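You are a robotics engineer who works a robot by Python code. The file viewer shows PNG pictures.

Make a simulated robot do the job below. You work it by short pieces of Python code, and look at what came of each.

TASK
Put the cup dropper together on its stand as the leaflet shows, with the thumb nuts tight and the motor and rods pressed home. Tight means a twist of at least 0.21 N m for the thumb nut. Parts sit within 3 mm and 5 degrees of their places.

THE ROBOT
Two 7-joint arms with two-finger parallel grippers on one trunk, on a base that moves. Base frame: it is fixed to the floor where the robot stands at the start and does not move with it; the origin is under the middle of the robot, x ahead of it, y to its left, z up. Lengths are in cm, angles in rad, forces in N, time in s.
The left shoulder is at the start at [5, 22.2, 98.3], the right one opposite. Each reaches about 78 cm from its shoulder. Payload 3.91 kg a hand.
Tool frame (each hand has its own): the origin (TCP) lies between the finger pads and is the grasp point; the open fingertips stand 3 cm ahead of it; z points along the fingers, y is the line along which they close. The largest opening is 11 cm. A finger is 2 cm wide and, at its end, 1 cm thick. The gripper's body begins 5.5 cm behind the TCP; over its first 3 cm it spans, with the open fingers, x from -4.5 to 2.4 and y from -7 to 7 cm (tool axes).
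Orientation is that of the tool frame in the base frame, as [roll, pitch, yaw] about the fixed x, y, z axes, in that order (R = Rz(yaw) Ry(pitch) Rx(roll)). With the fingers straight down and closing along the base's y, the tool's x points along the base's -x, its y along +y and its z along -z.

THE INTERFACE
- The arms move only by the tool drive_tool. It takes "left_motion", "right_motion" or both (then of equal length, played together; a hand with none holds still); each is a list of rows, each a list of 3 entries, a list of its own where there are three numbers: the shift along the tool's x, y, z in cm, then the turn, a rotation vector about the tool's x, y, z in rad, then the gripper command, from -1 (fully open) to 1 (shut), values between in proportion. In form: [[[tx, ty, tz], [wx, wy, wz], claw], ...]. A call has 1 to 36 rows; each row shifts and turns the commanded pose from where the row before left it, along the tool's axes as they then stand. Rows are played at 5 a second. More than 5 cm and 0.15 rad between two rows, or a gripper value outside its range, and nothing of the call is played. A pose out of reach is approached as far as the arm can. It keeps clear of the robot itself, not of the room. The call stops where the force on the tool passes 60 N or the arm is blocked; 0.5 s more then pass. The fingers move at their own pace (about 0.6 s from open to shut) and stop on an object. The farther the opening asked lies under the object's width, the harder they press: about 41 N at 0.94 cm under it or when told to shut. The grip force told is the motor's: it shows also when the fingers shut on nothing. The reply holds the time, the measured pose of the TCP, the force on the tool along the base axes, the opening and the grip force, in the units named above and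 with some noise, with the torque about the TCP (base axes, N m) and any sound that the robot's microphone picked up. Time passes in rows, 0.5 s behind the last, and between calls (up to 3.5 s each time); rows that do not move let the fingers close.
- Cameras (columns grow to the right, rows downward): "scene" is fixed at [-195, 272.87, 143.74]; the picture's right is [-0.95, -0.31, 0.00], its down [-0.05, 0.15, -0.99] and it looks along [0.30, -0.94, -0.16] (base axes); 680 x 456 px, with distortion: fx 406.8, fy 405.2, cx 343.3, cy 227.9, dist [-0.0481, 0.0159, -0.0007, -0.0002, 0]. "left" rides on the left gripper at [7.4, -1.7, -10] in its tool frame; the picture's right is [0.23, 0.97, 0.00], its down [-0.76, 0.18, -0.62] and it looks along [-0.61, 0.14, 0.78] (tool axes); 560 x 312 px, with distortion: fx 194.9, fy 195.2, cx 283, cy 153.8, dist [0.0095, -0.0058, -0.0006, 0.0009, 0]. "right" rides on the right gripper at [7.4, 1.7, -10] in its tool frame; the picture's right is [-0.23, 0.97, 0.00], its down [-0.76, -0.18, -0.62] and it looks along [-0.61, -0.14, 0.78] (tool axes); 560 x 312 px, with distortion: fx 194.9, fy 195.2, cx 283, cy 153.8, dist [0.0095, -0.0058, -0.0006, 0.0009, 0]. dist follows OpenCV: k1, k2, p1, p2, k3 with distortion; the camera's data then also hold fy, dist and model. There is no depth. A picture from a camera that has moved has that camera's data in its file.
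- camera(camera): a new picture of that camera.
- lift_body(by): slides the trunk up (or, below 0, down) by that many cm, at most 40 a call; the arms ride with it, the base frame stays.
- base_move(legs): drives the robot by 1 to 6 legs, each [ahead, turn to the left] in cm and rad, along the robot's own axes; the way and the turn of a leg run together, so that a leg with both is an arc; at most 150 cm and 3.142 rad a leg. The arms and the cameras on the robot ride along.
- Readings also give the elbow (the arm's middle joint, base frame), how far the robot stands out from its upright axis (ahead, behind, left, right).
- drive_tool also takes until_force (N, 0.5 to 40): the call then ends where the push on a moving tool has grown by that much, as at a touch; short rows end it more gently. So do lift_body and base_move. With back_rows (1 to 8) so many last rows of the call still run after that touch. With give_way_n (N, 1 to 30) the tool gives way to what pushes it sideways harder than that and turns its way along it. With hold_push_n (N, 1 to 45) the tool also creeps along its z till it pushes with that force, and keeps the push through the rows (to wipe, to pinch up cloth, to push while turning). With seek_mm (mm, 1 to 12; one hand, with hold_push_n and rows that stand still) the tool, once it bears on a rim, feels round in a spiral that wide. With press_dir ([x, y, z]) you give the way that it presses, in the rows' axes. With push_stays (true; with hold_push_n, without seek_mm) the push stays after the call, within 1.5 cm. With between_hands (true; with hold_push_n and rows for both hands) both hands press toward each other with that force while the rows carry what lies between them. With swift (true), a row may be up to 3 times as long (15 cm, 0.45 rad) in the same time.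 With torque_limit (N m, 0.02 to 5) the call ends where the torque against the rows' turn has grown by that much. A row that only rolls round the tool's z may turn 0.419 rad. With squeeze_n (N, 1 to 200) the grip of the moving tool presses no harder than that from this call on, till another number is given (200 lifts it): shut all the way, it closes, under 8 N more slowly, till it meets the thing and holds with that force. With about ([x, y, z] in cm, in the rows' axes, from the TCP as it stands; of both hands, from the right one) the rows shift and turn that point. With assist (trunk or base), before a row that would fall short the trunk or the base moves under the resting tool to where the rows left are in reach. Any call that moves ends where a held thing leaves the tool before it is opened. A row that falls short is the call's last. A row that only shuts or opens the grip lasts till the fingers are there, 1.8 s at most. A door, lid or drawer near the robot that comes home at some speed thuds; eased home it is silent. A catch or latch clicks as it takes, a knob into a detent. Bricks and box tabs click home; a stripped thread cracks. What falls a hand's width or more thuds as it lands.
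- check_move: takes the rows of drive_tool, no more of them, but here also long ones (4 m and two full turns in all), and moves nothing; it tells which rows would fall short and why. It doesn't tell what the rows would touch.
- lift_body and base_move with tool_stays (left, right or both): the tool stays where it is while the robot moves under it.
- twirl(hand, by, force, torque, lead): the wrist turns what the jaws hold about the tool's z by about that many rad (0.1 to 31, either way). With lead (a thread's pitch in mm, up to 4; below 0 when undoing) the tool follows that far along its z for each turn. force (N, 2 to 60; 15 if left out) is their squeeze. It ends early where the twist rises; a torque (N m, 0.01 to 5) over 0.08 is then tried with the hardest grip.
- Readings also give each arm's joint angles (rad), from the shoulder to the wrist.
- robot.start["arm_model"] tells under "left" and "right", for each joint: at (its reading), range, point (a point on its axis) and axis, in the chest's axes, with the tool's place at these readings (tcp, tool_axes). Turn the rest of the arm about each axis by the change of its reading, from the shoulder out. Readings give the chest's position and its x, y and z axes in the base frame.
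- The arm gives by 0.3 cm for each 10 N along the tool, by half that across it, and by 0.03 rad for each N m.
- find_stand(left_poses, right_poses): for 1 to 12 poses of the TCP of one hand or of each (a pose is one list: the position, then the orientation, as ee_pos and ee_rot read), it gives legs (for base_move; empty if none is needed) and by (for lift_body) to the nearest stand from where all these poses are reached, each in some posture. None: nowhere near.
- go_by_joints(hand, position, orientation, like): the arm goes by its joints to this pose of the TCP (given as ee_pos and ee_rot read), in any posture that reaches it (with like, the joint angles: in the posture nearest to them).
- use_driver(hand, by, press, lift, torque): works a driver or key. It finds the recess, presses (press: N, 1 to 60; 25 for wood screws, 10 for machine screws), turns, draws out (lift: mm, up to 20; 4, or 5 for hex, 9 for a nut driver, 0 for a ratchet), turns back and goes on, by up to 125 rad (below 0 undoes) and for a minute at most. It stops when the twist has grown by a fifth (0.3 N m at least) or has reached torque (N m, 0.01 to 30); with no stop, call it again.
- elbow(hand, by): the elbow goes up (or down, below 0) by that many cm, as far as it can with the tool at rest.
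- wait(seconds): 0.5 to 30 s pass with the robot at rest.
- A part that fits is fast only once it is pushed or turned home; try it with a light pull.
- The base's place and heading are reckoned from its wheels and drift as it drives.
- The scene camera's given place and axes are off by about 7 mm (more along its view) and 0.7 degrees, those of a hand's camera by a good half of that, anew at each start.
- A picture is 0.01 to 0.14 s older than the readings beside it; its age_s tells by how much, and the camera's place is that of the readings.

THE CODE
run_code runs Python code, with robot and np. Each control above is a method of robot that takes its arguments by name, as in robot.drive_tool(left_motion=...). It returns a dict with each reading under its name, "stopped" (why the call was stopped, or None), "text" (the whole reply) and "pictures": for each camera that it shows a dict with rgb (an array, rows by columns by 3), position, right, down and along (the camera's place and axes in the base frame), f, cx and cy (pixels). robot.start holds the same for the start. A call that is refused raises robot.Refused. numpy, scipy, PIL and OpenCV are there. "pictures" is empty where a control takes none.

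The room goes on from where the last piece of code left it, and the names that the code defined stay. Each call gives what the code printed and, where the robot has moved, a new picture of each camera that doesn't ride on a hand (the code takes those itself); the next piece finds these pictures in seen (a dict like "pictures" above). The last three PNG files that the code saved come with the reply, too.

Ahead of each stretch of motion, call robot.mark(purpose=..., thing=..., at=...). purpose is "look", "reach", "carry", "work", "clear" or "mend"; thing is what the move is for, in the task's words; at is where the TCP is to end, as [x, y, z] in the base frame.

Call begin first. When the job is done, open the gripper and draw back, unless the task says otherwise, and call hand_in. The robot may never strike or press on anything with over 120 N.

Request:
begin()

```text
The code runs in /workdir/runs/start0.
time: 0.0
left_ee_pos: [36.99, 16.21, 112.98]
left_ee_rot: [3.14, 0.0, -3.139]
left_wrist_force: [-0.1, 0.0, 0.5]
left_ft_torque: [-0.03, 0.02, 0.0]
left_gripper_width: 10.96
left_grasp_force: 0.0
left_joint angles: [2.466, 0.567, -1.7, 1.428, -0.84, 2.011, -2.159]
left_elbow: [21.52, 36.56, 118.69]
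right_ee_pos: [31.48, -13.27, 113.75]
right_ee_rot: [3.14, 0.0, 3.141]
right_wrist_force: [-0.6, -0.1, 0.5]
right_ft_torque: [-0.01, 0.01, -0.02]
right_gripper_width: 10.97
right_grasp_force: 0.0
right_joint angles: [2.487, 0.565, -1.573, 1.567, -0.74, 2.011, -1.943]
right_elbow: [20.62, -36.49, 119.33]
trunk travel left (down, up): [-22.5, 25.7]
robot x, y, heading: [0.08, 0.0, 0.003]
stands out: [41.7, 29.3, 43.2, 42.6]
chest position: [-0.01, -0.11, 98.29]
chest axes: [[1.0, 0.0, 0.0], [0.0, 1.0, 0.0], [0.0, 0.0, 1.0]]
at 0 s; pictures: scene
```

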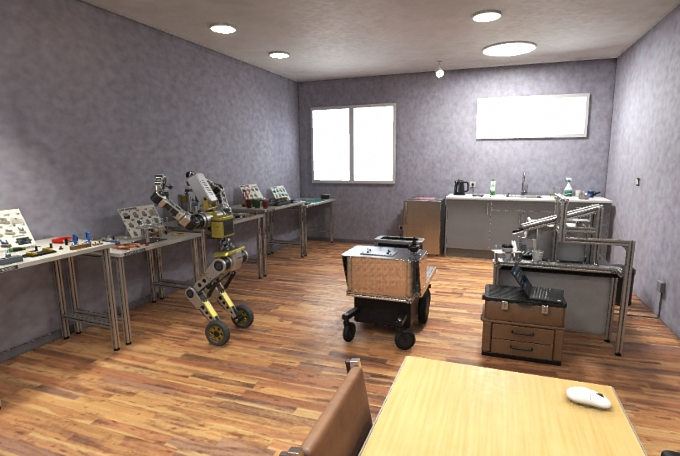

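```python
from PIL import Image
import numpy as np, json
print(robot.start.keys())
def save(p,name,sc=2):
    im=Image.fromarray(p['rgb']); im=im.resize((im.width*sc,im.height*sc),Image.LANCZOS); im.save(name)
pl=robot.camera(camera='left'); pr=robot.camera(camera='right')
print(pl.keys(), pl['text'])
L0=pl['pictures']['left']; R0=pr['pictures']['right']
print({k:v for k,v in L0.items() if k!='rgb'})
print({k:v for k,v in R0.items() if k!='rgb'})
save(L0,'l.png',3); save(R0,'r.png',3)
S0=robot.start['pictures']['scene']
Image.fromarray(S0['rgb']).crop((0,150,340,360)).resize((1360,840),Image.LANCZOS).save('s.png')
print(robot.start['arm_model'])
```

```text
dict_keys(['stopped', 'text', 'time', 'left_ee_pos', 'left_ee_rot', 'left_wrist_force', 'left_ft_torque', 'left_gripper_width', 'left_grasp_force', 'left_joint angles', 'left_elbow', 'right_ee_pos', 'right_ee_rot', 'right_wrist_force', 'right_ft_torque', 'right_gripper_width', 'right_grasp_force', 'right_joint angles', 'right_elbow', 'trunk travel left (down, up)', 'robot x, y, heading', 'stands out', 'chest position', 'chest axes', 'pictures', 'arm_model'])
dict_keys(['stopped', 'text', 'taken', 'pictures']) taken
{'position': array([ 29.72,  14.4 , 123.11]), 'right': array([-0.2283,  0.9736, -0.0024]), 'down': array([0.7618, 0.1801, 0.6222]), 'along': array([ 0.6062,  0.1403, -0.7828]), 'f': 194.9, 'cx': 283.0, 'cy': 153.8, 'fy': 195.2, 'dist': array([ 0.0095, -0.0058, -0.0006,  0.0009,  0.    ]), 'model': 'radial', 'age_s': 0.026}
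{'position': array([ 24.2 , -11.53, 123.75]), 'right': array([0.2297, 0.9733, 0.0019]), 'down': array([ 0.7606, -0.1806,  0.6236]), 'along': array([ 0.6073, -0.1418, -0.7817]), 'f': 194.9, 'cx': 283.0, 'cy': 153.8, 'fy': 195.2, 'dist': array([ 0.0095, -0.0058, -0.0006,  0.0009,  0.    ]), 'model': 'radial', 'age_s': 0.035}
{'left': {'at': [2.46667, 0.56723, -1.69943, 1.42855, -0.83968, 2.00992, -2.15984], 'range': [[-1.15192, 2.96706], [-0.40143, 2.56563], [-2.56563, 2.56563], [0.03491, 2.51327], [-2.86234, 2.86234], [-2.00713, 2.00713], [-3.00197, 3.00197]], 'point': [[5.0, 15.78, 0.0], [5.0, 22.22, 0.0], [9.7, 27.02, 5.88], [21.55, 36.54, 20.27], [27.11, 30.91, 25.4], [36.97, 16.19, 33.74], [36.97, 16.18, 28.24]], 'axis': [[0.0, -1.0, 0.0], [-0.7808, 0.0, 0.6248], [-0.527, -0.5372, -0.6586], [0.7313, 0.1082, -0.6734], [-0.5034, 0.7518, -0.4259], [0.8309, 0.5564, 0.0003], [-0.0007, 0.0005, 1.0]], 'slides': [False, False, False, False, False, False, False], 'tcp': [36.98, 16.18, 14.74], 'tool_axes': [[-1.0, -0.0011, -0.0007], [-0.0011, 1.0, -0.0005], [0.0007, -0.0005, -1.0]]}, 'right': {'at': [2.48675, 0.56496, -1.57167, 1.56678, -0.73915, 2.00992, -1.94238], 'range': [[-1.15192, 2.96706], [-0.40143, 2.56563], [-2.56563, 2.56563], [0.03491, 2.51327], [-2.86234, 2.86234], [-2.00713, 2.00713], [-3.00197, 3.00197]], 'point': [[5.0, -15.78, 0.0], [5.0, -22.22, 0.0], [9.59, -27.0, 5.98], [20.96, -36.47, 20.78], [25.02, -29.78, 26.05], [31.46, -13.28, 34.41], [31.46, -13.28, 28.91]], 'axis': [[0.0, -1.0, 0.0], [0.7932, 0.0, -0.609], [0.5144, -0.5355, 0.6699], [-0.7928, 0.0008, 0.6094], [0.3289, 0.8425, 0.4267], [-0.9316, 0.3636, 0.0002], [0.0004, 0.0017, -1.0]], 'slides': [False, False, False, False, False, False, False], 'tcp': [31.47, -13.25, 15.41], 'tool_axes': [[-1.0, 0.0006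, -0.0004], [0.0006, 1.0, 0.0017], [0.0004, 0.0017, -1.0]]}}
at 0 s; pictures: l.png, r.png, s.png
```

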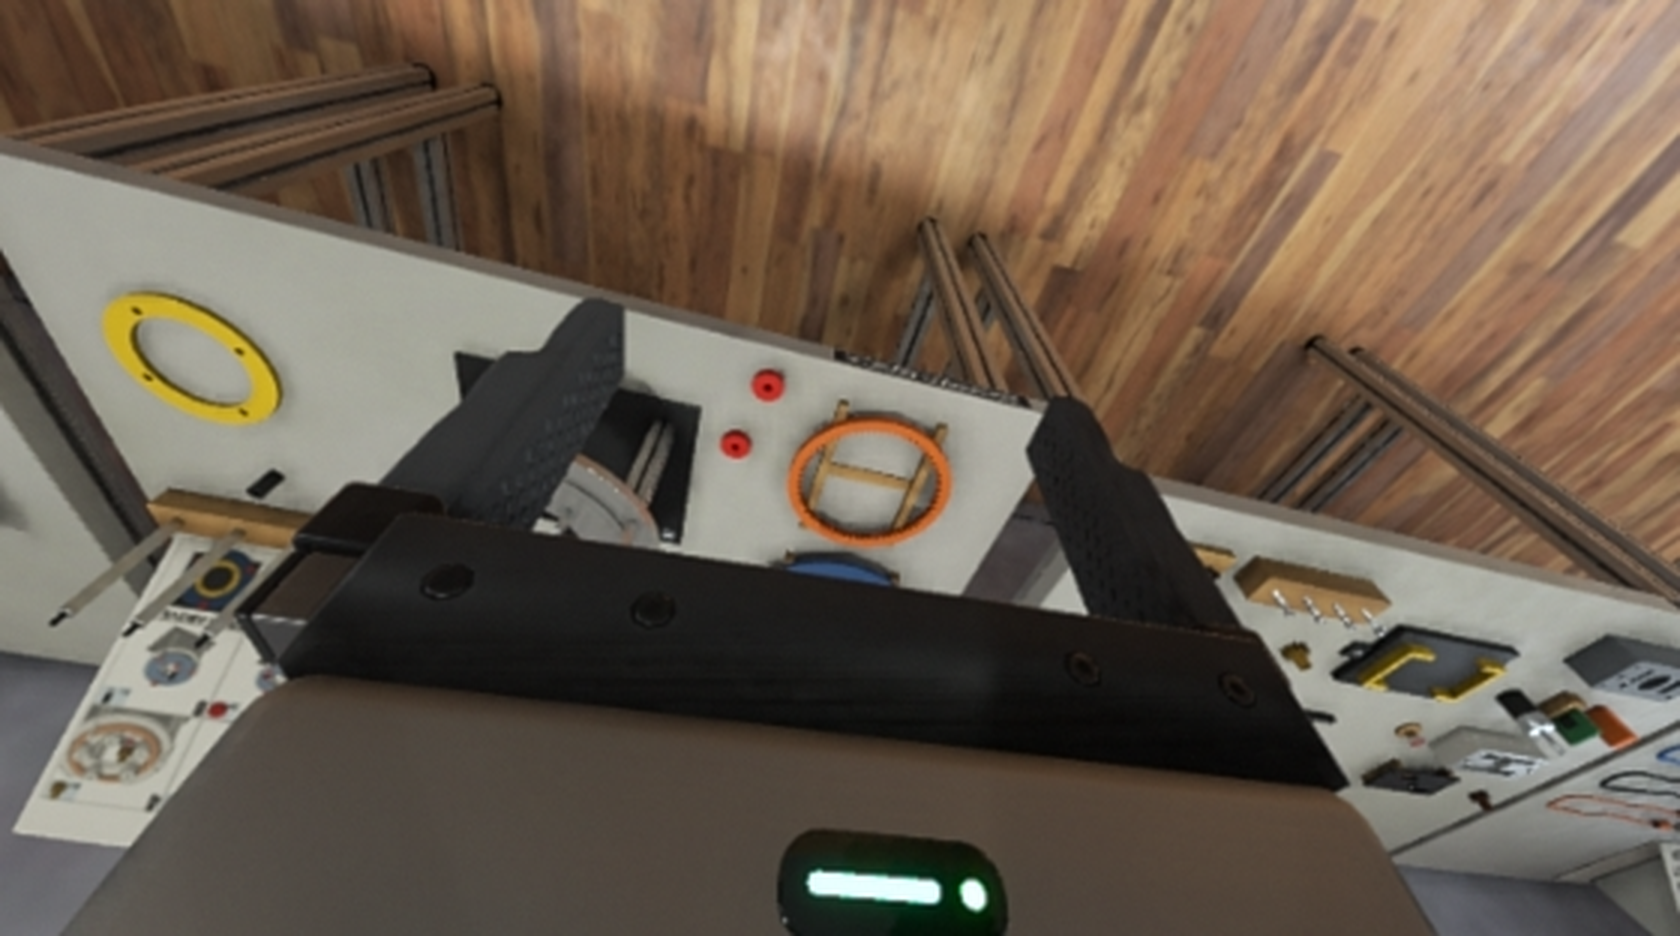

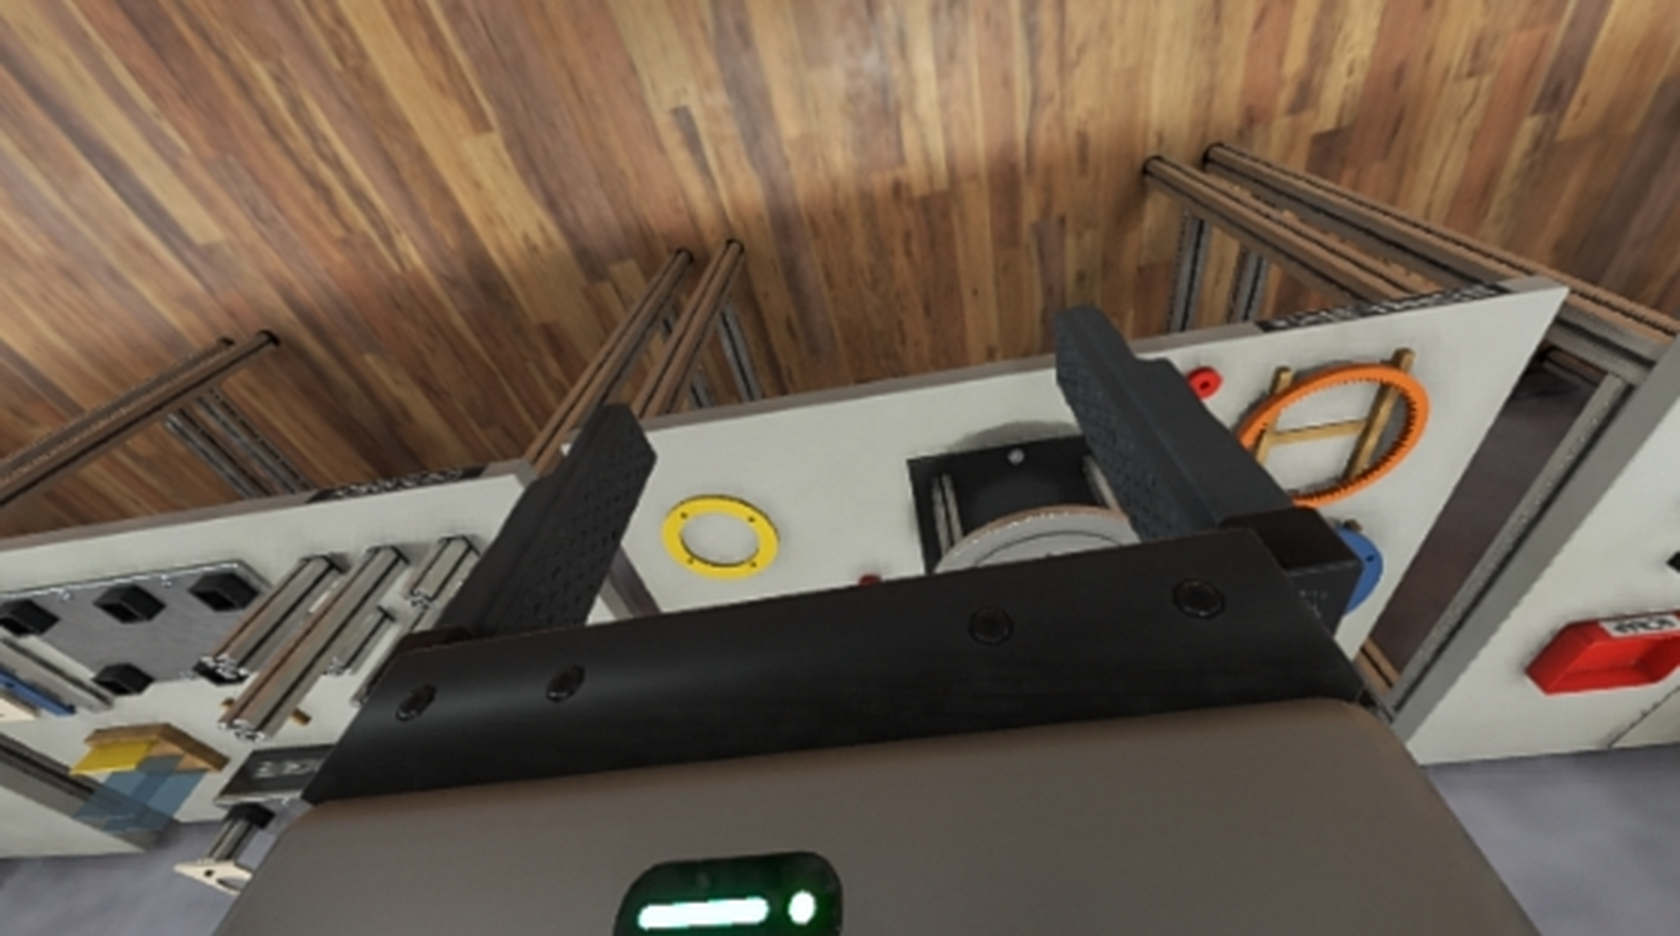

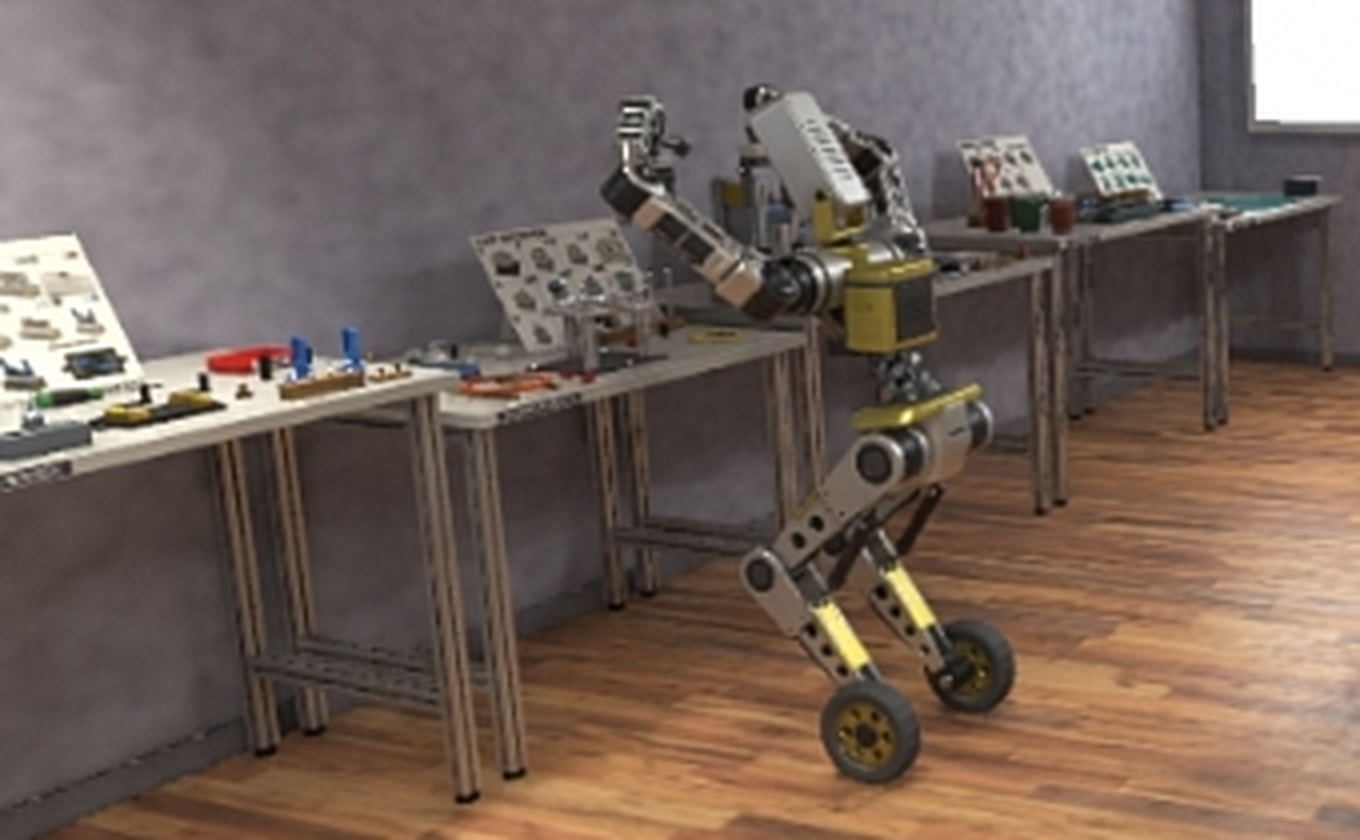

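```python
import cv2
from scipy.spatial.transform import Rotation as Rot
def Kd(p):
    K=np.array([[p['f'],0,p['cx']],[0,p.get('fy',p['f']),p['cy']],[0,0,1.]]); return K,np.array(p.get('dist',np.zeros(5)),float)
def camR(p):
    M=np.array([p['right'],p['down'],p['along']],float).T
    U,_,Vt=np.linalg.svd(M); return U@Vt
def ray(p,uv):
    K,d=Kd(p); n=cv2.undistortPoints(np.array(uv,float).reshape(-1,1,2),K,d).reshape(-1,2)
    v=np.c_[n,np.ones(len(n))]@camR(p).T
    v/=np.linalg.norm(v,axis=1)[:,None]
    return v if np.ndim(uv)>1 else v[0]
def proj(p,X):
    X=np.array(X,float); one=X.ndim==1; X=X.reshape(-1,3)
    Xc=(X-np.array(p['position']))@camR(p); K,d=Kd(p)
    x=Xc[:,0]/Xc[:,2]; y=Xc[:,1]/Xc[:,2]; r2=x*x+y*y
    rad=1+d[0]*r2+d[1]*r2**2+d[4]*r2**3
    xd=x*rad+2*d[2]*x*y+d[3]*(r2+2*x*x); yd=y*rad+d[2]*(r2+2*y*y)+2*d[3]*x*y
    uv=np.c_[K[0,0]*xd+K[0,2],K[1,1]*yd+K[1,2]]
    uv[(Xc[:,2]<=0.01)|(r2>5)]=-1e4
    return uv[0] if one else uv
def onz(p,uv,z):
    v=ray(p,uv); o=np.array(p['position'],float)
    return o+v*((z-o[2])/v[...,2])[...,None] if np.ndim(uv)>1 else o+v*(z-o[2])/v[2]
def tri(obs):
    A=np.zeros((3,3)); b=np.zeros(3)
    for p,uv in obs:
        v=ray(p,uv); M=np.eye(3)-np.outer(v,v); A+=M; b+=M@np.array(p['position'])
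    X=np.linalg.solve(A,b); return X,[np.round(proj(p,X)-np.array(uv),1).tolist() for p,uv in obs]
def u3(x,y,sc=3): return ((x+.5)/sc-.5,(y+.5)/sc-.5)
print('nut',tri([(L0,u3(767,386)),(R0,u3(1205,384))]))
print('yel',tri([(L0,u3(240,351)),(R0,u3(752,519))]))
print('yel',tri([(L0,u3(137,311)),(R0,u3(684,515))]))
print('yel',tri([(L0,u3(148,377)),(R0,u3(691,562))]))
print('yel',tri([(L0,u3(244,412)),(R0,u3(753,565))]))
print('plate corner',tri([(L0,u3(455,352)),(R0,u3(907,460))]))
print('table corner',tri([(L0,u3(1045,412)),(R0,u3(1567,289))]))
def topview(p,z,x0,x1,y0,y1,ppc=10,grid=5,interp=cv2.INTER_CUBIC):
    # up = +x, left = +y
    H=int((x1-x0)*ppc); W=int((y1-y0)*ppc)
    xs=x1-(np.arange(H)+.5)/ppc; ys=y1-(np.arange(W)+.5)/ppc
    X,Y=np.meshgrid(xs,ys,indexing='ij'); P=np.stack([X,Y,np.full_like(X,z)],-1).reshape(-1,3)
    uv=proj(p,P).reshape(H,W,2).astype(np.float32)
    im=cv2.remap(p['rgb'],uv[...,0],uv[...,1],interp)
    if grid:
        for x in np.arange(np.ceil(x0/grid)*grid,x1,grid):
            r=int((x1-x)*ppc); cv2.line(im,(0,r),(12,r),(0,255,255),1); cv2.putText(im,'%g'%x,(14,r+4),0,0.4,(0,255,255),1)
            for y in np.arange(np.ceil(y0/grid)*grid,y1,grid):
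                c=int((y1-y)*ppc); cv2.circle(im,(c,r),1,(0,255,255),-1)
        for y in np.arange(np.ceil(y0/grid)*grid,y1,grid):
            c=int((y1-y)*ppc); cv2.line(im,(c,0),(c,12),(0,255,255),1); cv2.putText(im,'%g'%y,(c-8,24),0,0.4,(0,255,255),1)
    return im
```

```text
nut (array([57.96401501, 13.25045238, 78.22481941]), [[-0.2, 0.7], [0.0, -0.7]])
yel (array([ 65.84577654, -32.44892232,  76.86223131]), [[-0.1, 0.2], [-0.0, -0.2]])
yel (array([ 63.67135527, -39.62189423,  76.77358491]), [[-0.0, 0.0], [-0.0, -0.0]])
yel (array([ 70.67194776, -41.6979741 ,  76.99803301]), [[-0.2, 0.3], [0.0, -0.3]])
yel (array([ 73.19236628, -34.91171161,  76.67879469]), [[-0.2, 0.4], [0.0, -0.3]])
plate corner (array([ 61.97230169, -14.30672068,  76.33405116]), [[-0.1, 0.3], [-0.0, -0.3]])
table corner (array([53.12076786, 36.75591294, 81.42298486]), [[-0.4, 0.8], [0.3, -1.0]])
at 0 s; pictures: none, as the robot has not moved
```

```python
a=topview(L0,76.2,45,125,-60,55,ppc=10); b=topview(R0,76.2,45,125,-60,55,ppc=10)
Image.fromarray(a).save('a.png'); Image.fromarray(b).save('b.png')
Image.fromarray(S0['rgb']).crop((90,195,220,265)).resize((1560,840),Image.LANCZOS).save('s.png')
```

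```text
at 0 s; pictures: a.png, b.png, s.png
```

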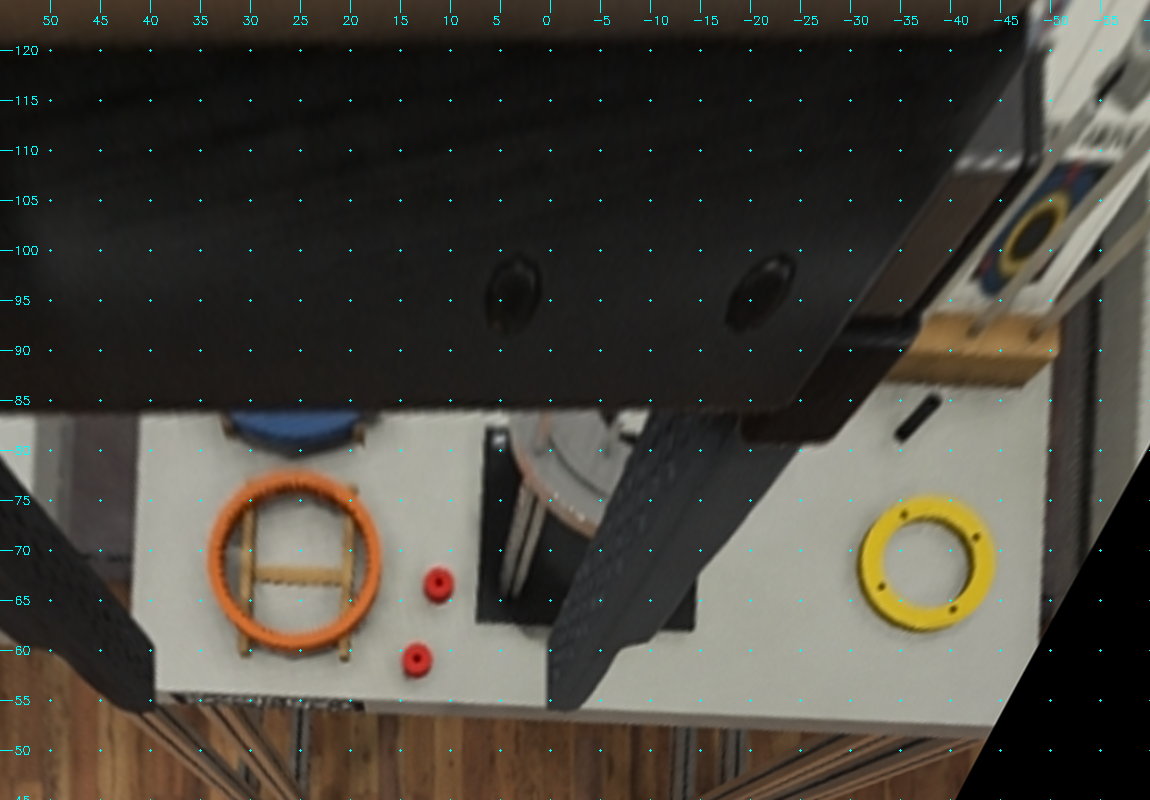

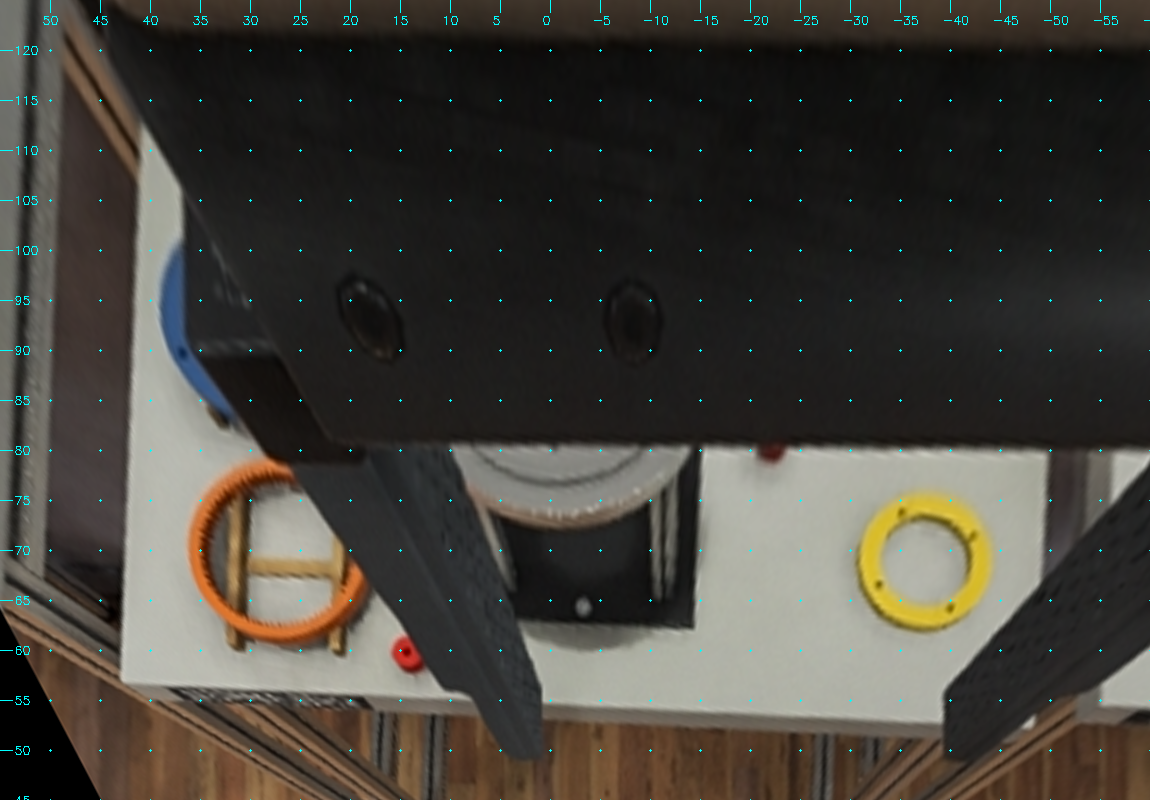

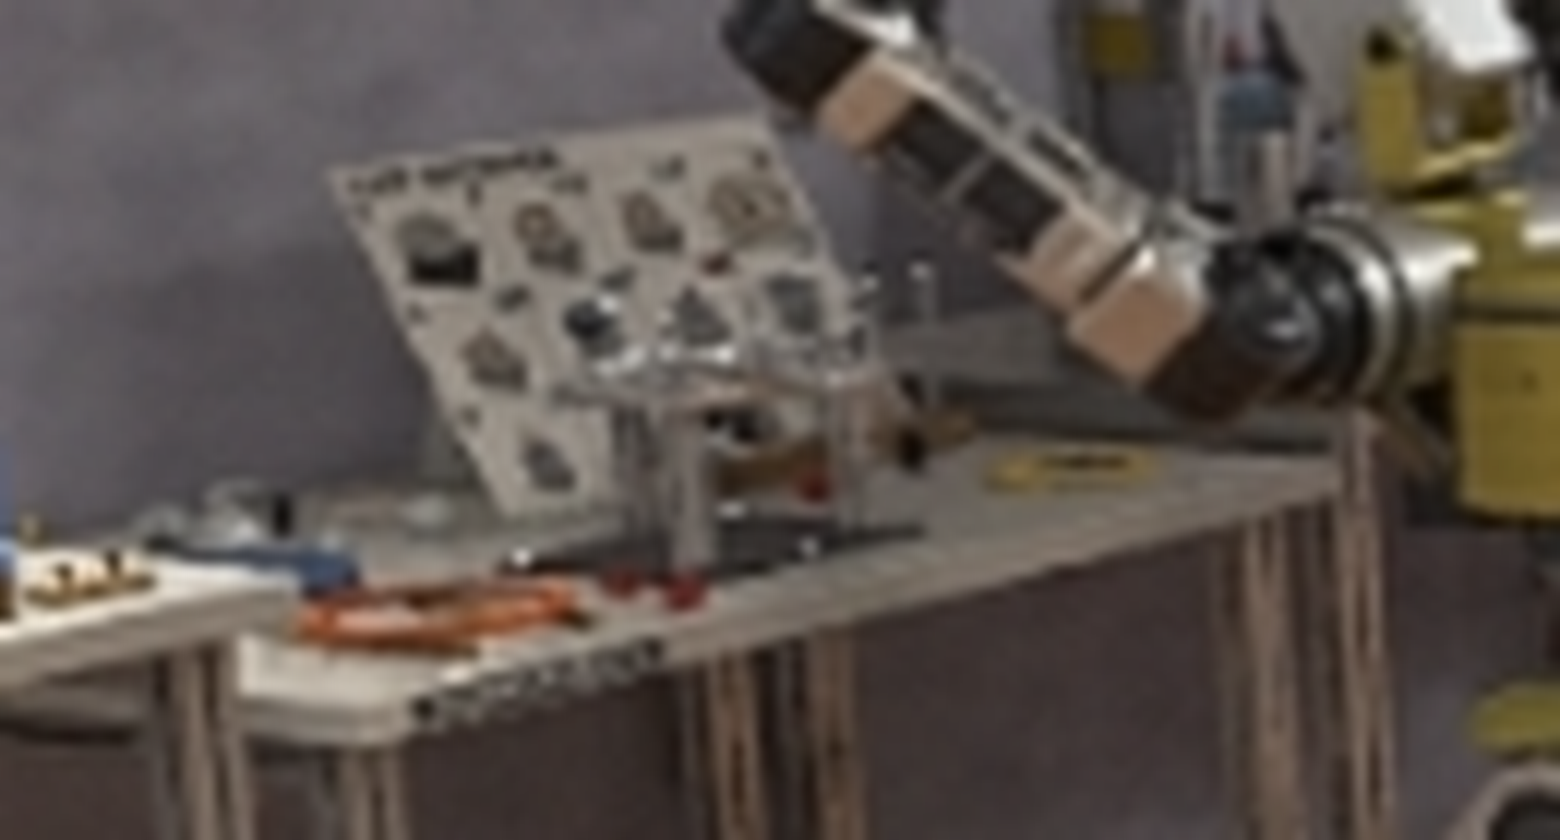

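```python
def us(x,y): return (90+(x+.5)/12-.5,195+(y+.5)/12-.5)
print('top right',tri([(L0,u3(14,833)),(S0,us(762,116))]))
print('nut',tri([(L0,u3(767,386)),(S0,us(683,588))]))
print('rod top',tri([(L0,u3(54,622)),(S0,us(922,268))]))
print('rod top2',tri([(L0,u3(127,632)),(S0,us(868,280))]))
for z in (76,): print(onz(S0,us(505,515),z), onz(L0,u3(175,535),z))
for z in (100,102,104,106): print(onz(S0,us(328,168),z))
print(robot.start['text'])
```

```text
top right (array([107.22166565, -48.62035217, 102.53045884]), [[0.0, -0.4], [-0.1, -0.1]])
nut (array([58.47102376, 13.40275187, 77.4371278 ]), [[0.4, 0.8], [0.3, 0.1]])
rod top (array([ 90.00103253, -46.72875593,  90.66080171]), [[0.1, 0.1], [0.0, 0.0]])
rod top2 (array([ 90.50532904, -41.1131079 ,  90.3845415 ]), [[0.1, 0.1], [0.0, 0.0]])
[ 98.82709346 -10.49557675  76.        ] [ 94.44368873 -50.13969295  76.        ]
[128.8316461  -24.68102062 100.        ]
[114.02452923 -11.07557843 102.        ]
[ 99.21741235   2.52986375 104.        ]
[ 84.41029547  16.13530594 106.        ]
time: 0.0
left_ee_pos: [36.99, 16.21, 112.98]
left_ee_rot: [3.14, 0.0, -3.139]
left_wrist_force: [-0.1, 0.0, 0.5]
left_ft_torque: [-0.03, 0.02, 0.0]
left_gripper_width: 10.96
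left_grasp_force: 0.0
left_joint angles: [2.466, 0.567, -1.7, 1.428, -0.84, 2.011, -2.159]
left_elbow: [21.52, 36.56, 118.69]
right_ee_pos: [31.48, -13.27, 113.75]
right_ee_rot: [3.14, 0.0, 3.141]
right_wrist_force: [-0.6, -0.1, 0.5]
right_ft_torque: [-0.01, 0.01, -0.02]
right_gripper_width: 10.97
right_grasp_force: 0.0
right_joint angles: [2.487, 0.565, -1.573, 1.567, -0.74, 2.011, -1.943]
right_elbow: [20.62, -36.49, 119.33]
trunk travel left (down, up): [-22.5, 25.7]
robot x, y, heading: [0.08, 0.0, 0.003]
stands out: [41.7, 29.3, 43.2, 42.6]
chest position: [-0.01, -0.11, 98.29]
chest axes: [[1.0, 0.0, 0.0], [0.0, 1.0, 0.0], [0.0, 0.0, 1.0]]
at 0 s; pictures: none, as the robot has not moved
```

```python
def ony(p,uv,y):
    v=ray(p,uv); o=np.array(p['position'],float); return o+v*(y-o[1])/v[1]
def uq(x,y): return ((x+.5)/4-.5,150+(y+.5)/4-.5)
print('knee front',ony(S0,uq(742,570),20),'hip',ony(S0,uq(848,455),20),'plate',ony(S0,uq(853,420),15),'chest',ony(S0,uq(820,330),12))
ST=dict(robot.start)
def upd(r):
    global ST
    for k,v in r.items():
        if k not in('pictures',): ST[k]=v
    return r
def pose(h): return np.array(ST[h+'_ee_pos'],float), Rot.from_euler('xyz',ST[h+'_ee_rot']).as_matrix()
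RD=np.diag([-1.,1,-1])
def Rz(a): return Rot.from_euler('z',a,degrees=True).as_matrix()
def Ry(a): return Rot.from_euler('y',a,degrees=True).as_matrix()
def Rx(a): return Rot.from_euler('x',a,degrees=True).as_matrix()
def ori(yaw=0,pitch=0,roll=0): # pitch>0: fingers lean forward (away from the camera side)
    return Rz(yaw)@Ry(-pitch)@Rx(roll)@RD
def eul(R): return Rot.from_matrix(R).as_euler('xyz').tolist()
def P6(p,R): return [float(x) for x in p]+eul(R)
Lp=[P6([69,26,79],ori(0)),P6([92,28,82],ori(0)),P6([100,20,78],ori(0)),P6([73,-4,95],ori(0)),P6([73,-4,108],ori(0)),P6([58,13,78],ori(0))]
Rp=[P6([90,-46,88],ori(0)),P6([68,-37,78],ori(0)),P6([73,-4,95],ori(0)),P6([73,-4,108],ori(0))]
r=robot.find_stand(left_poses=Lp,right_poses=Rp); print(r['text'])
```

```text
knee front [17.55781593 20.         42.17153946] hip [-8.86365609 20.         67.74638852] plate [-6.77313952 15.         73.30627467] chest [ 1.87173549 12.         89.93484089]
legs: None
by: None
at 0 s; pictures: scene
```

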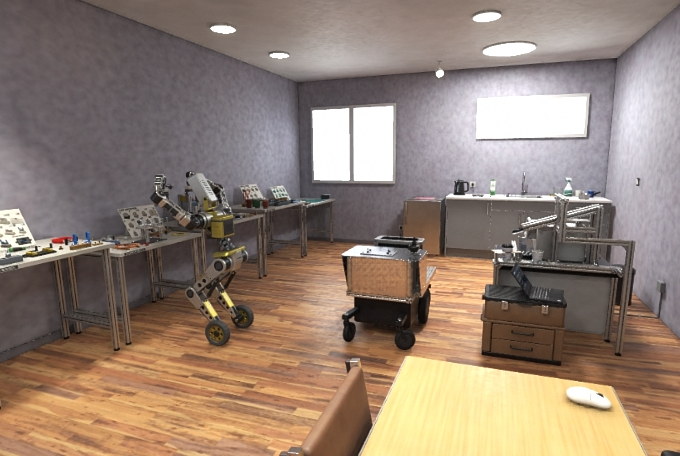

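```python
AM=robot.start['arm_model']
from scipy.optimize import least_squares
def fk(h,q,full=False):
    m=AM[h]; R=np.eye(3); t=np.zeros(3); pts=[];axs=[]
    for i in range(7):
        a=np.array(m['axis'][i]); a=a/np.linalg.norm(a); p=np.array(m['point'][i])
        pts.append(R@p+t); axs.append(R@a)
        Ri=Rot.from_rotvec(a*(q[i]-m['at'][i])).as_matrix()
        t=R@(p-Ri@p)+t; R=R@Ri
    T=np.array(m['tool_axes']).T
    if full: return R@np.array(m['tcp'])+t, R@T, np.array(pts), np.array(axs)
    return R@np.array(m['tcp'])+t, R@T
def ik(h,p,R,chest,q0=None,head=0,marg=0.03,it=150):
    Rc=Rz(np.degrees(head)); p=Rc.T@(np.array(p,float)-np.array(chest)); R=Rc.T@R
    rg=np.array(AM[h]['range']); lo=rg[:,0]+marg; hi=rg[:,1]-marg
    q=np.clip(np.array(q0 if q0 is not None else ST[h+'_joint angles'],float),lo,hi)
    for k in range(it):
        pp,RR,pts,axs=fk(h,q,True)
        e=np.r_[(p-pp)/20,Rot.from_matrix(R@RR.T).as_rotvec()]
        if np.linalg.norm(e)<1e-4: break
        J=np.r_[np.cross(axs,pp-pts).T/20,axs.T]
        act=np.ones(7)
        for _ in range(3):
            Ja=J*act; dq=Ja.T@np.linalg.solve(Ja@Ja.T+1e-3*np.eye(6),e)
            bad=((q<=lo+1e-9)&(dq<0))|((q>=hi-1e-9)&(dq>0))
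            if not (bad&(act>0)).any(): break
            act[bad]=0
        dq*=min(1,0.3/max(1e-9,np.abs(dq).max())); q=np.clip(q+dq,lo,hi)
    return q,np.linalg.norm(e[:3])*20,np.linalg.norm(e[3:])
def ikm(h,p,R,chest,n=6,head=0):
    best=None; rs=np.random.RandomState(0); rg=np.array(AM[h]['range'])
    for i in range(n):
        q0=None if i==0 else rg[:,0]+rs.rand(7)*(rg[:,1]-rg[:,0])
        q,a,b=ik(h,p,R,chest,q0,head,it=80)
        if best is None or a+20*b<best[1]+20*best[2]: best=(q,a,b)
        if a<0.05 and b<0.003: break
    return best
m=AM['left']; P=np.array(m['point']); print([np.linalg.norm(P[3]-P[1]),np.linalg.norm(P[5]-P[3]),np.linalg.norm(np.array(m['tcp'])-P[5])])
for cz in (98,105,112):
  for z in (78,92,108):
    s=''
    for x in range(30,75,5):
        q,a,b=ikm('left',[x,22,z],ori(0),[0,0,cz],n=2); s+=' %d:%s'%(x,'ok' if a<.1 and b<.01 else '--')
    print(cz,z,s)
```

```text
[np.float64(29.830149178306165), np.float64(28.867625465216218), np.float64(19.000005263157167)]
98 78  30:ok 35:ok 40:ok 45:ok 50:ok 55:ok 60:ok 65:-- 70:--
98 92  30:ok 35:ok 40:ok 45:ok 50:ok 55:ok 60:ok 65:-- 70:--
98 108  30:ok 35:ok 40:ok 45:ok 50:ok 55:ok 60:-- 65:-- 70:--
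105 78  30:ok 35:ok 40:ok 45:ok 50:ok 55:ok 60:ok 65:-- 70:--
105 92  30:ok 35:ok 40:ok 45:ok 50:ok 55:ok 60:ok 65:-- 70:--
105 108  30:ok 35:ok 40:ok 45:ok 50:ok 55:ok 60:-- 65:-- 70:--
112 78  30:ok 35:ok 40:ok 45:ok 50:ok 55:ok 60:ok 65:-- 70:--
112 92  30:ok 35:ok 40:ok 45:ok 50:ok 55:ok 60:ok 65:-- 70:--
112 108  30:ok 35:ok 40:ok 45:ok 50:ok 55:ok 60:ok 65:-- 70:--
at 0 s; pictures: none, as the robot has not moved
```

```python
robot.mark(purpose='reach',thing='cup dropper parts on the bench',at=[70,16,113])
r=upd(robot.base_move(legs=[[33,0]])); print(r['text'])
def shot(h,n=1):
    ps=[robot.camera(camera=h)['pictures'][h] for i in range(n)]
    p=dict(ps[-1]); 
    if n>1:
        p['rgb']=np.clip(np.mean([q['rgb'].astype(float) for q in ps],0)+.5,0,255).astype(np.uint8)
        for k in('position','right','down','along'): p[k]=np.mean([q[k] for q in ps],0)
    return p
def savef(p,name,sc=3): # flipped 180 deg so that ahead is up
    im=Image.fromarray(p['rgb'][::-1,::-1]); im.resize((im.width*sc,im.height*sc),Image.LANCZOS).save(name)
def uf(x,y,sc=3): return (559-((x+.5)/sc-.5),311-((y+.5)/sc-.5))
L1=shot('left',4); R1=shot('right',4); savef(L1,'l.png'); savef(R1,'r.png')
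```

```text
time: 2.4
left_ee_pos: [69.28, 16.12, 113.09]
left_ee_rot: [3.14, 0.0, -3.137]
left_wrist_force: [-0.3, 0.3, -0.3]
left_ft_torque: [0.0, 0.0, 0.0]
left_gripper_width: 10.96
left_grasp_force: 0.1
left_joint angles: [2.466, 0.567, -1.7, 1.429, -0.84, 2.011, -2.159]
left_elbow: [53.87, 36.41, 118.48]
right_ee_pos: [63.86, -13.46, 113.72]
right_ee_rot: [3.14, 0.0, -3.14]
right_wrist_force: [-0.7, 0.4, -0.3]
right_ft_torque: [0.03, -0.03, 0.02]
right_gripper_width: 10.97
right_grasp_force: 0.1
right_joint angles: [2.487, 0.565, -1.573, 1.567, -0.74, 2.011, -1.943]
right_elbow: [53.28, -36.65, 119.13]
trunk travel left (down, up): [-22.5, 25.7]
robot x, y, heading: [32.27, -0.1, -0.001]
stands out: [41.7, 29.3, 43.2, 42.6]
chest position: [32.38, -0.24, 98.23]
chest axes: [[1.0, 0.0017, -0.0002], [-0.0017, 1.0, 0.0], [0.0002, 0.0, 1.0]]
at 2 s; pictures: scene, l.png, r.png
```

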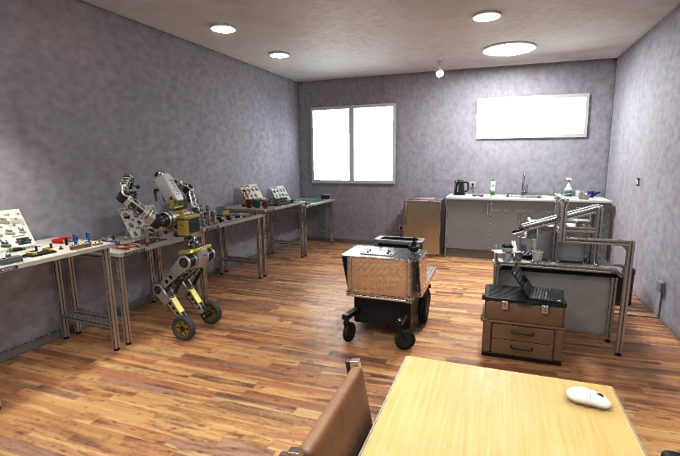

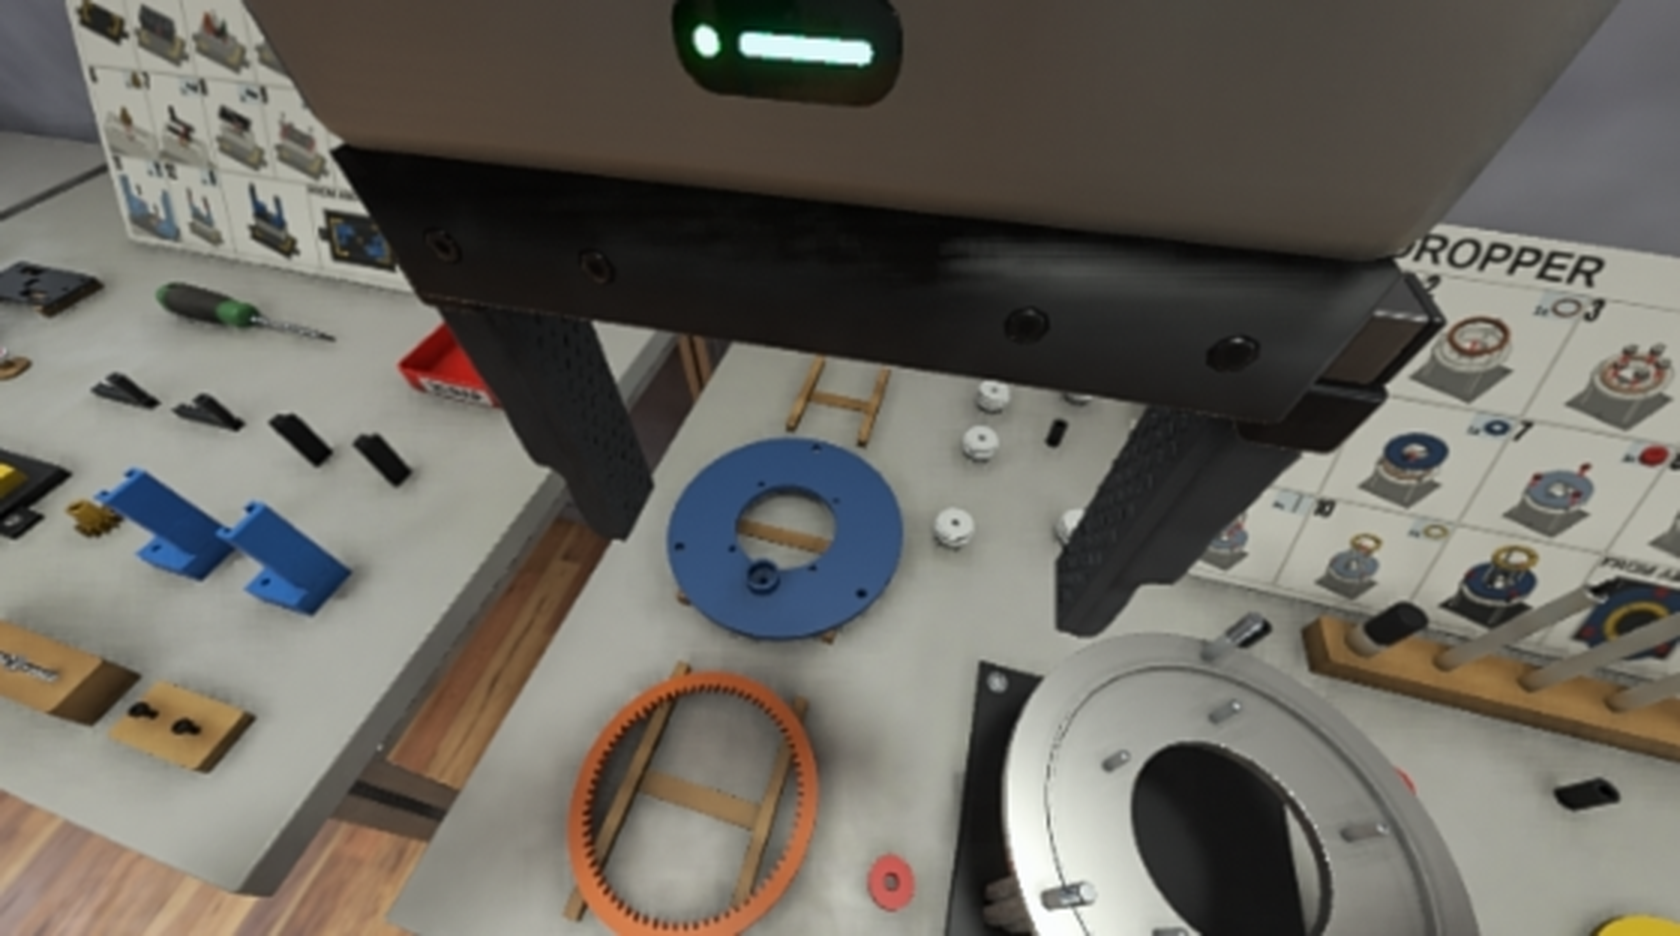

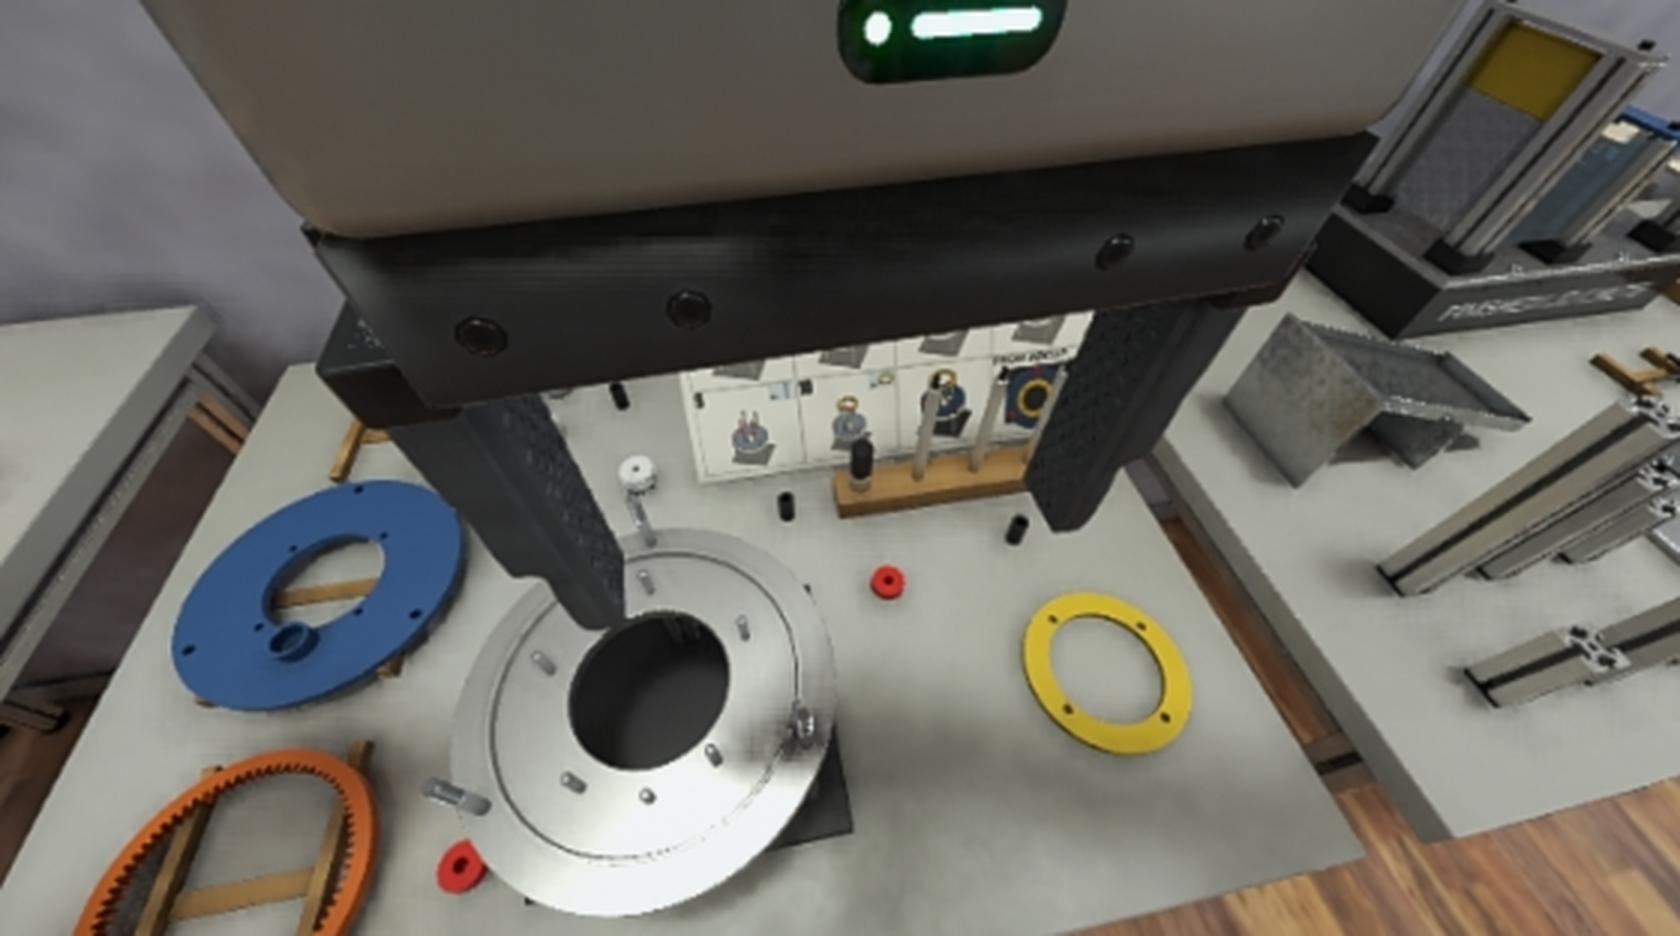

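```python
a=topview(L1,76.2,55,125,-55,45,ppc=12); b=topview(R1,76.2,55,125,-55,45,ppc=12)
Image.fromarray(a).save('a.png'); Image.fromarray(b).save('b.png')
print('stud far',tri([(L1,uf(1212,652)),(R1,uf(650,540))]))
print('pin',tri([(L1,uf(1124,757)),(R1,uf(538,657))]))
print('pin',tri([(L1,uf(1235,706)),(R1,uf(643,575))]))
print('pin',tri([(L1,uf(1377,829)),(R1,uf(742,621))]))
print('lid hole',tri([(L1,uf(679,546)),(R1,uf(188,650))]))
print('lid hole',tri([(L1,uf(861,594)),(R1,uf(416,613))]))
print('lid hole',tri([(L1,uf(816,448)),(R1,uf(358,489))]))
print('motor top',tri([(L1,uf(1405,617)),(R1,uf(862,447))]))
print('leaflet 10',tri([(L1,uf(1324,507)),(R1,uf(806,387))]))
print('leaflet ring',tri([(L1,uf(1436,532)),(R1,uf(884,379))]))
print('leaflet ring2',tri([(L1,uf(1363,546)),(R1,uf(849,404))]))
```

```text
stud far (array([80.08457716, -4.55622046, 89.64761063]), [[0.0, -0.0], [-0.0, 0.0]])
pin (array([72.46943087,  1.57351842, 91.29880584]), [[-0.1, 0.2], [0.0, -0.2]])
pin (array([76.43379256, -4.358911  , 91.24131507]), [[-0.1, 0.3], [0.0, -0.3]])
pin (array([72.04252093, -9.93603375, 91.07625447]), [[-0.1, 0.5], [0.0, -0.4]])
lid hole (array([85.19045171, 33.10109431, 79.30525468]), [[-0.1, 0.2], [0.0, -0.2]])
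lid hole (array([84.79582215, 16.82673856, 78.57226401]), [[-0.2, 0.5], [0.1, -0.6]])
lid hole (array([99.11870481, 24.2556051 , 79.21827355]), [[-0.2, 0.6], [-0.0, -0.7]])
motor top (array([ 89.82025353, -22.46012842,  83.32986173]), [[-0.5, 1.1], [-0.0, -1.0]])
leaflet 10 (array([ 98.63005273, -19.07643065,  83.66377438]), [[-0.1, 0.3], [-0.0, -0.3]])
leaflet ring (array([ 97.76172886, -26.84973468,  83.91883922]), [[-0.1, 0.2], [-0.0, -0.2]])
leaflet ring2 (array([ 97.43513197, -23.23285381,  81.30339983]), [[-0.4, 0.9], [-0.0, -0.8]])
at 2 s; pictures: a.png, b.png
```

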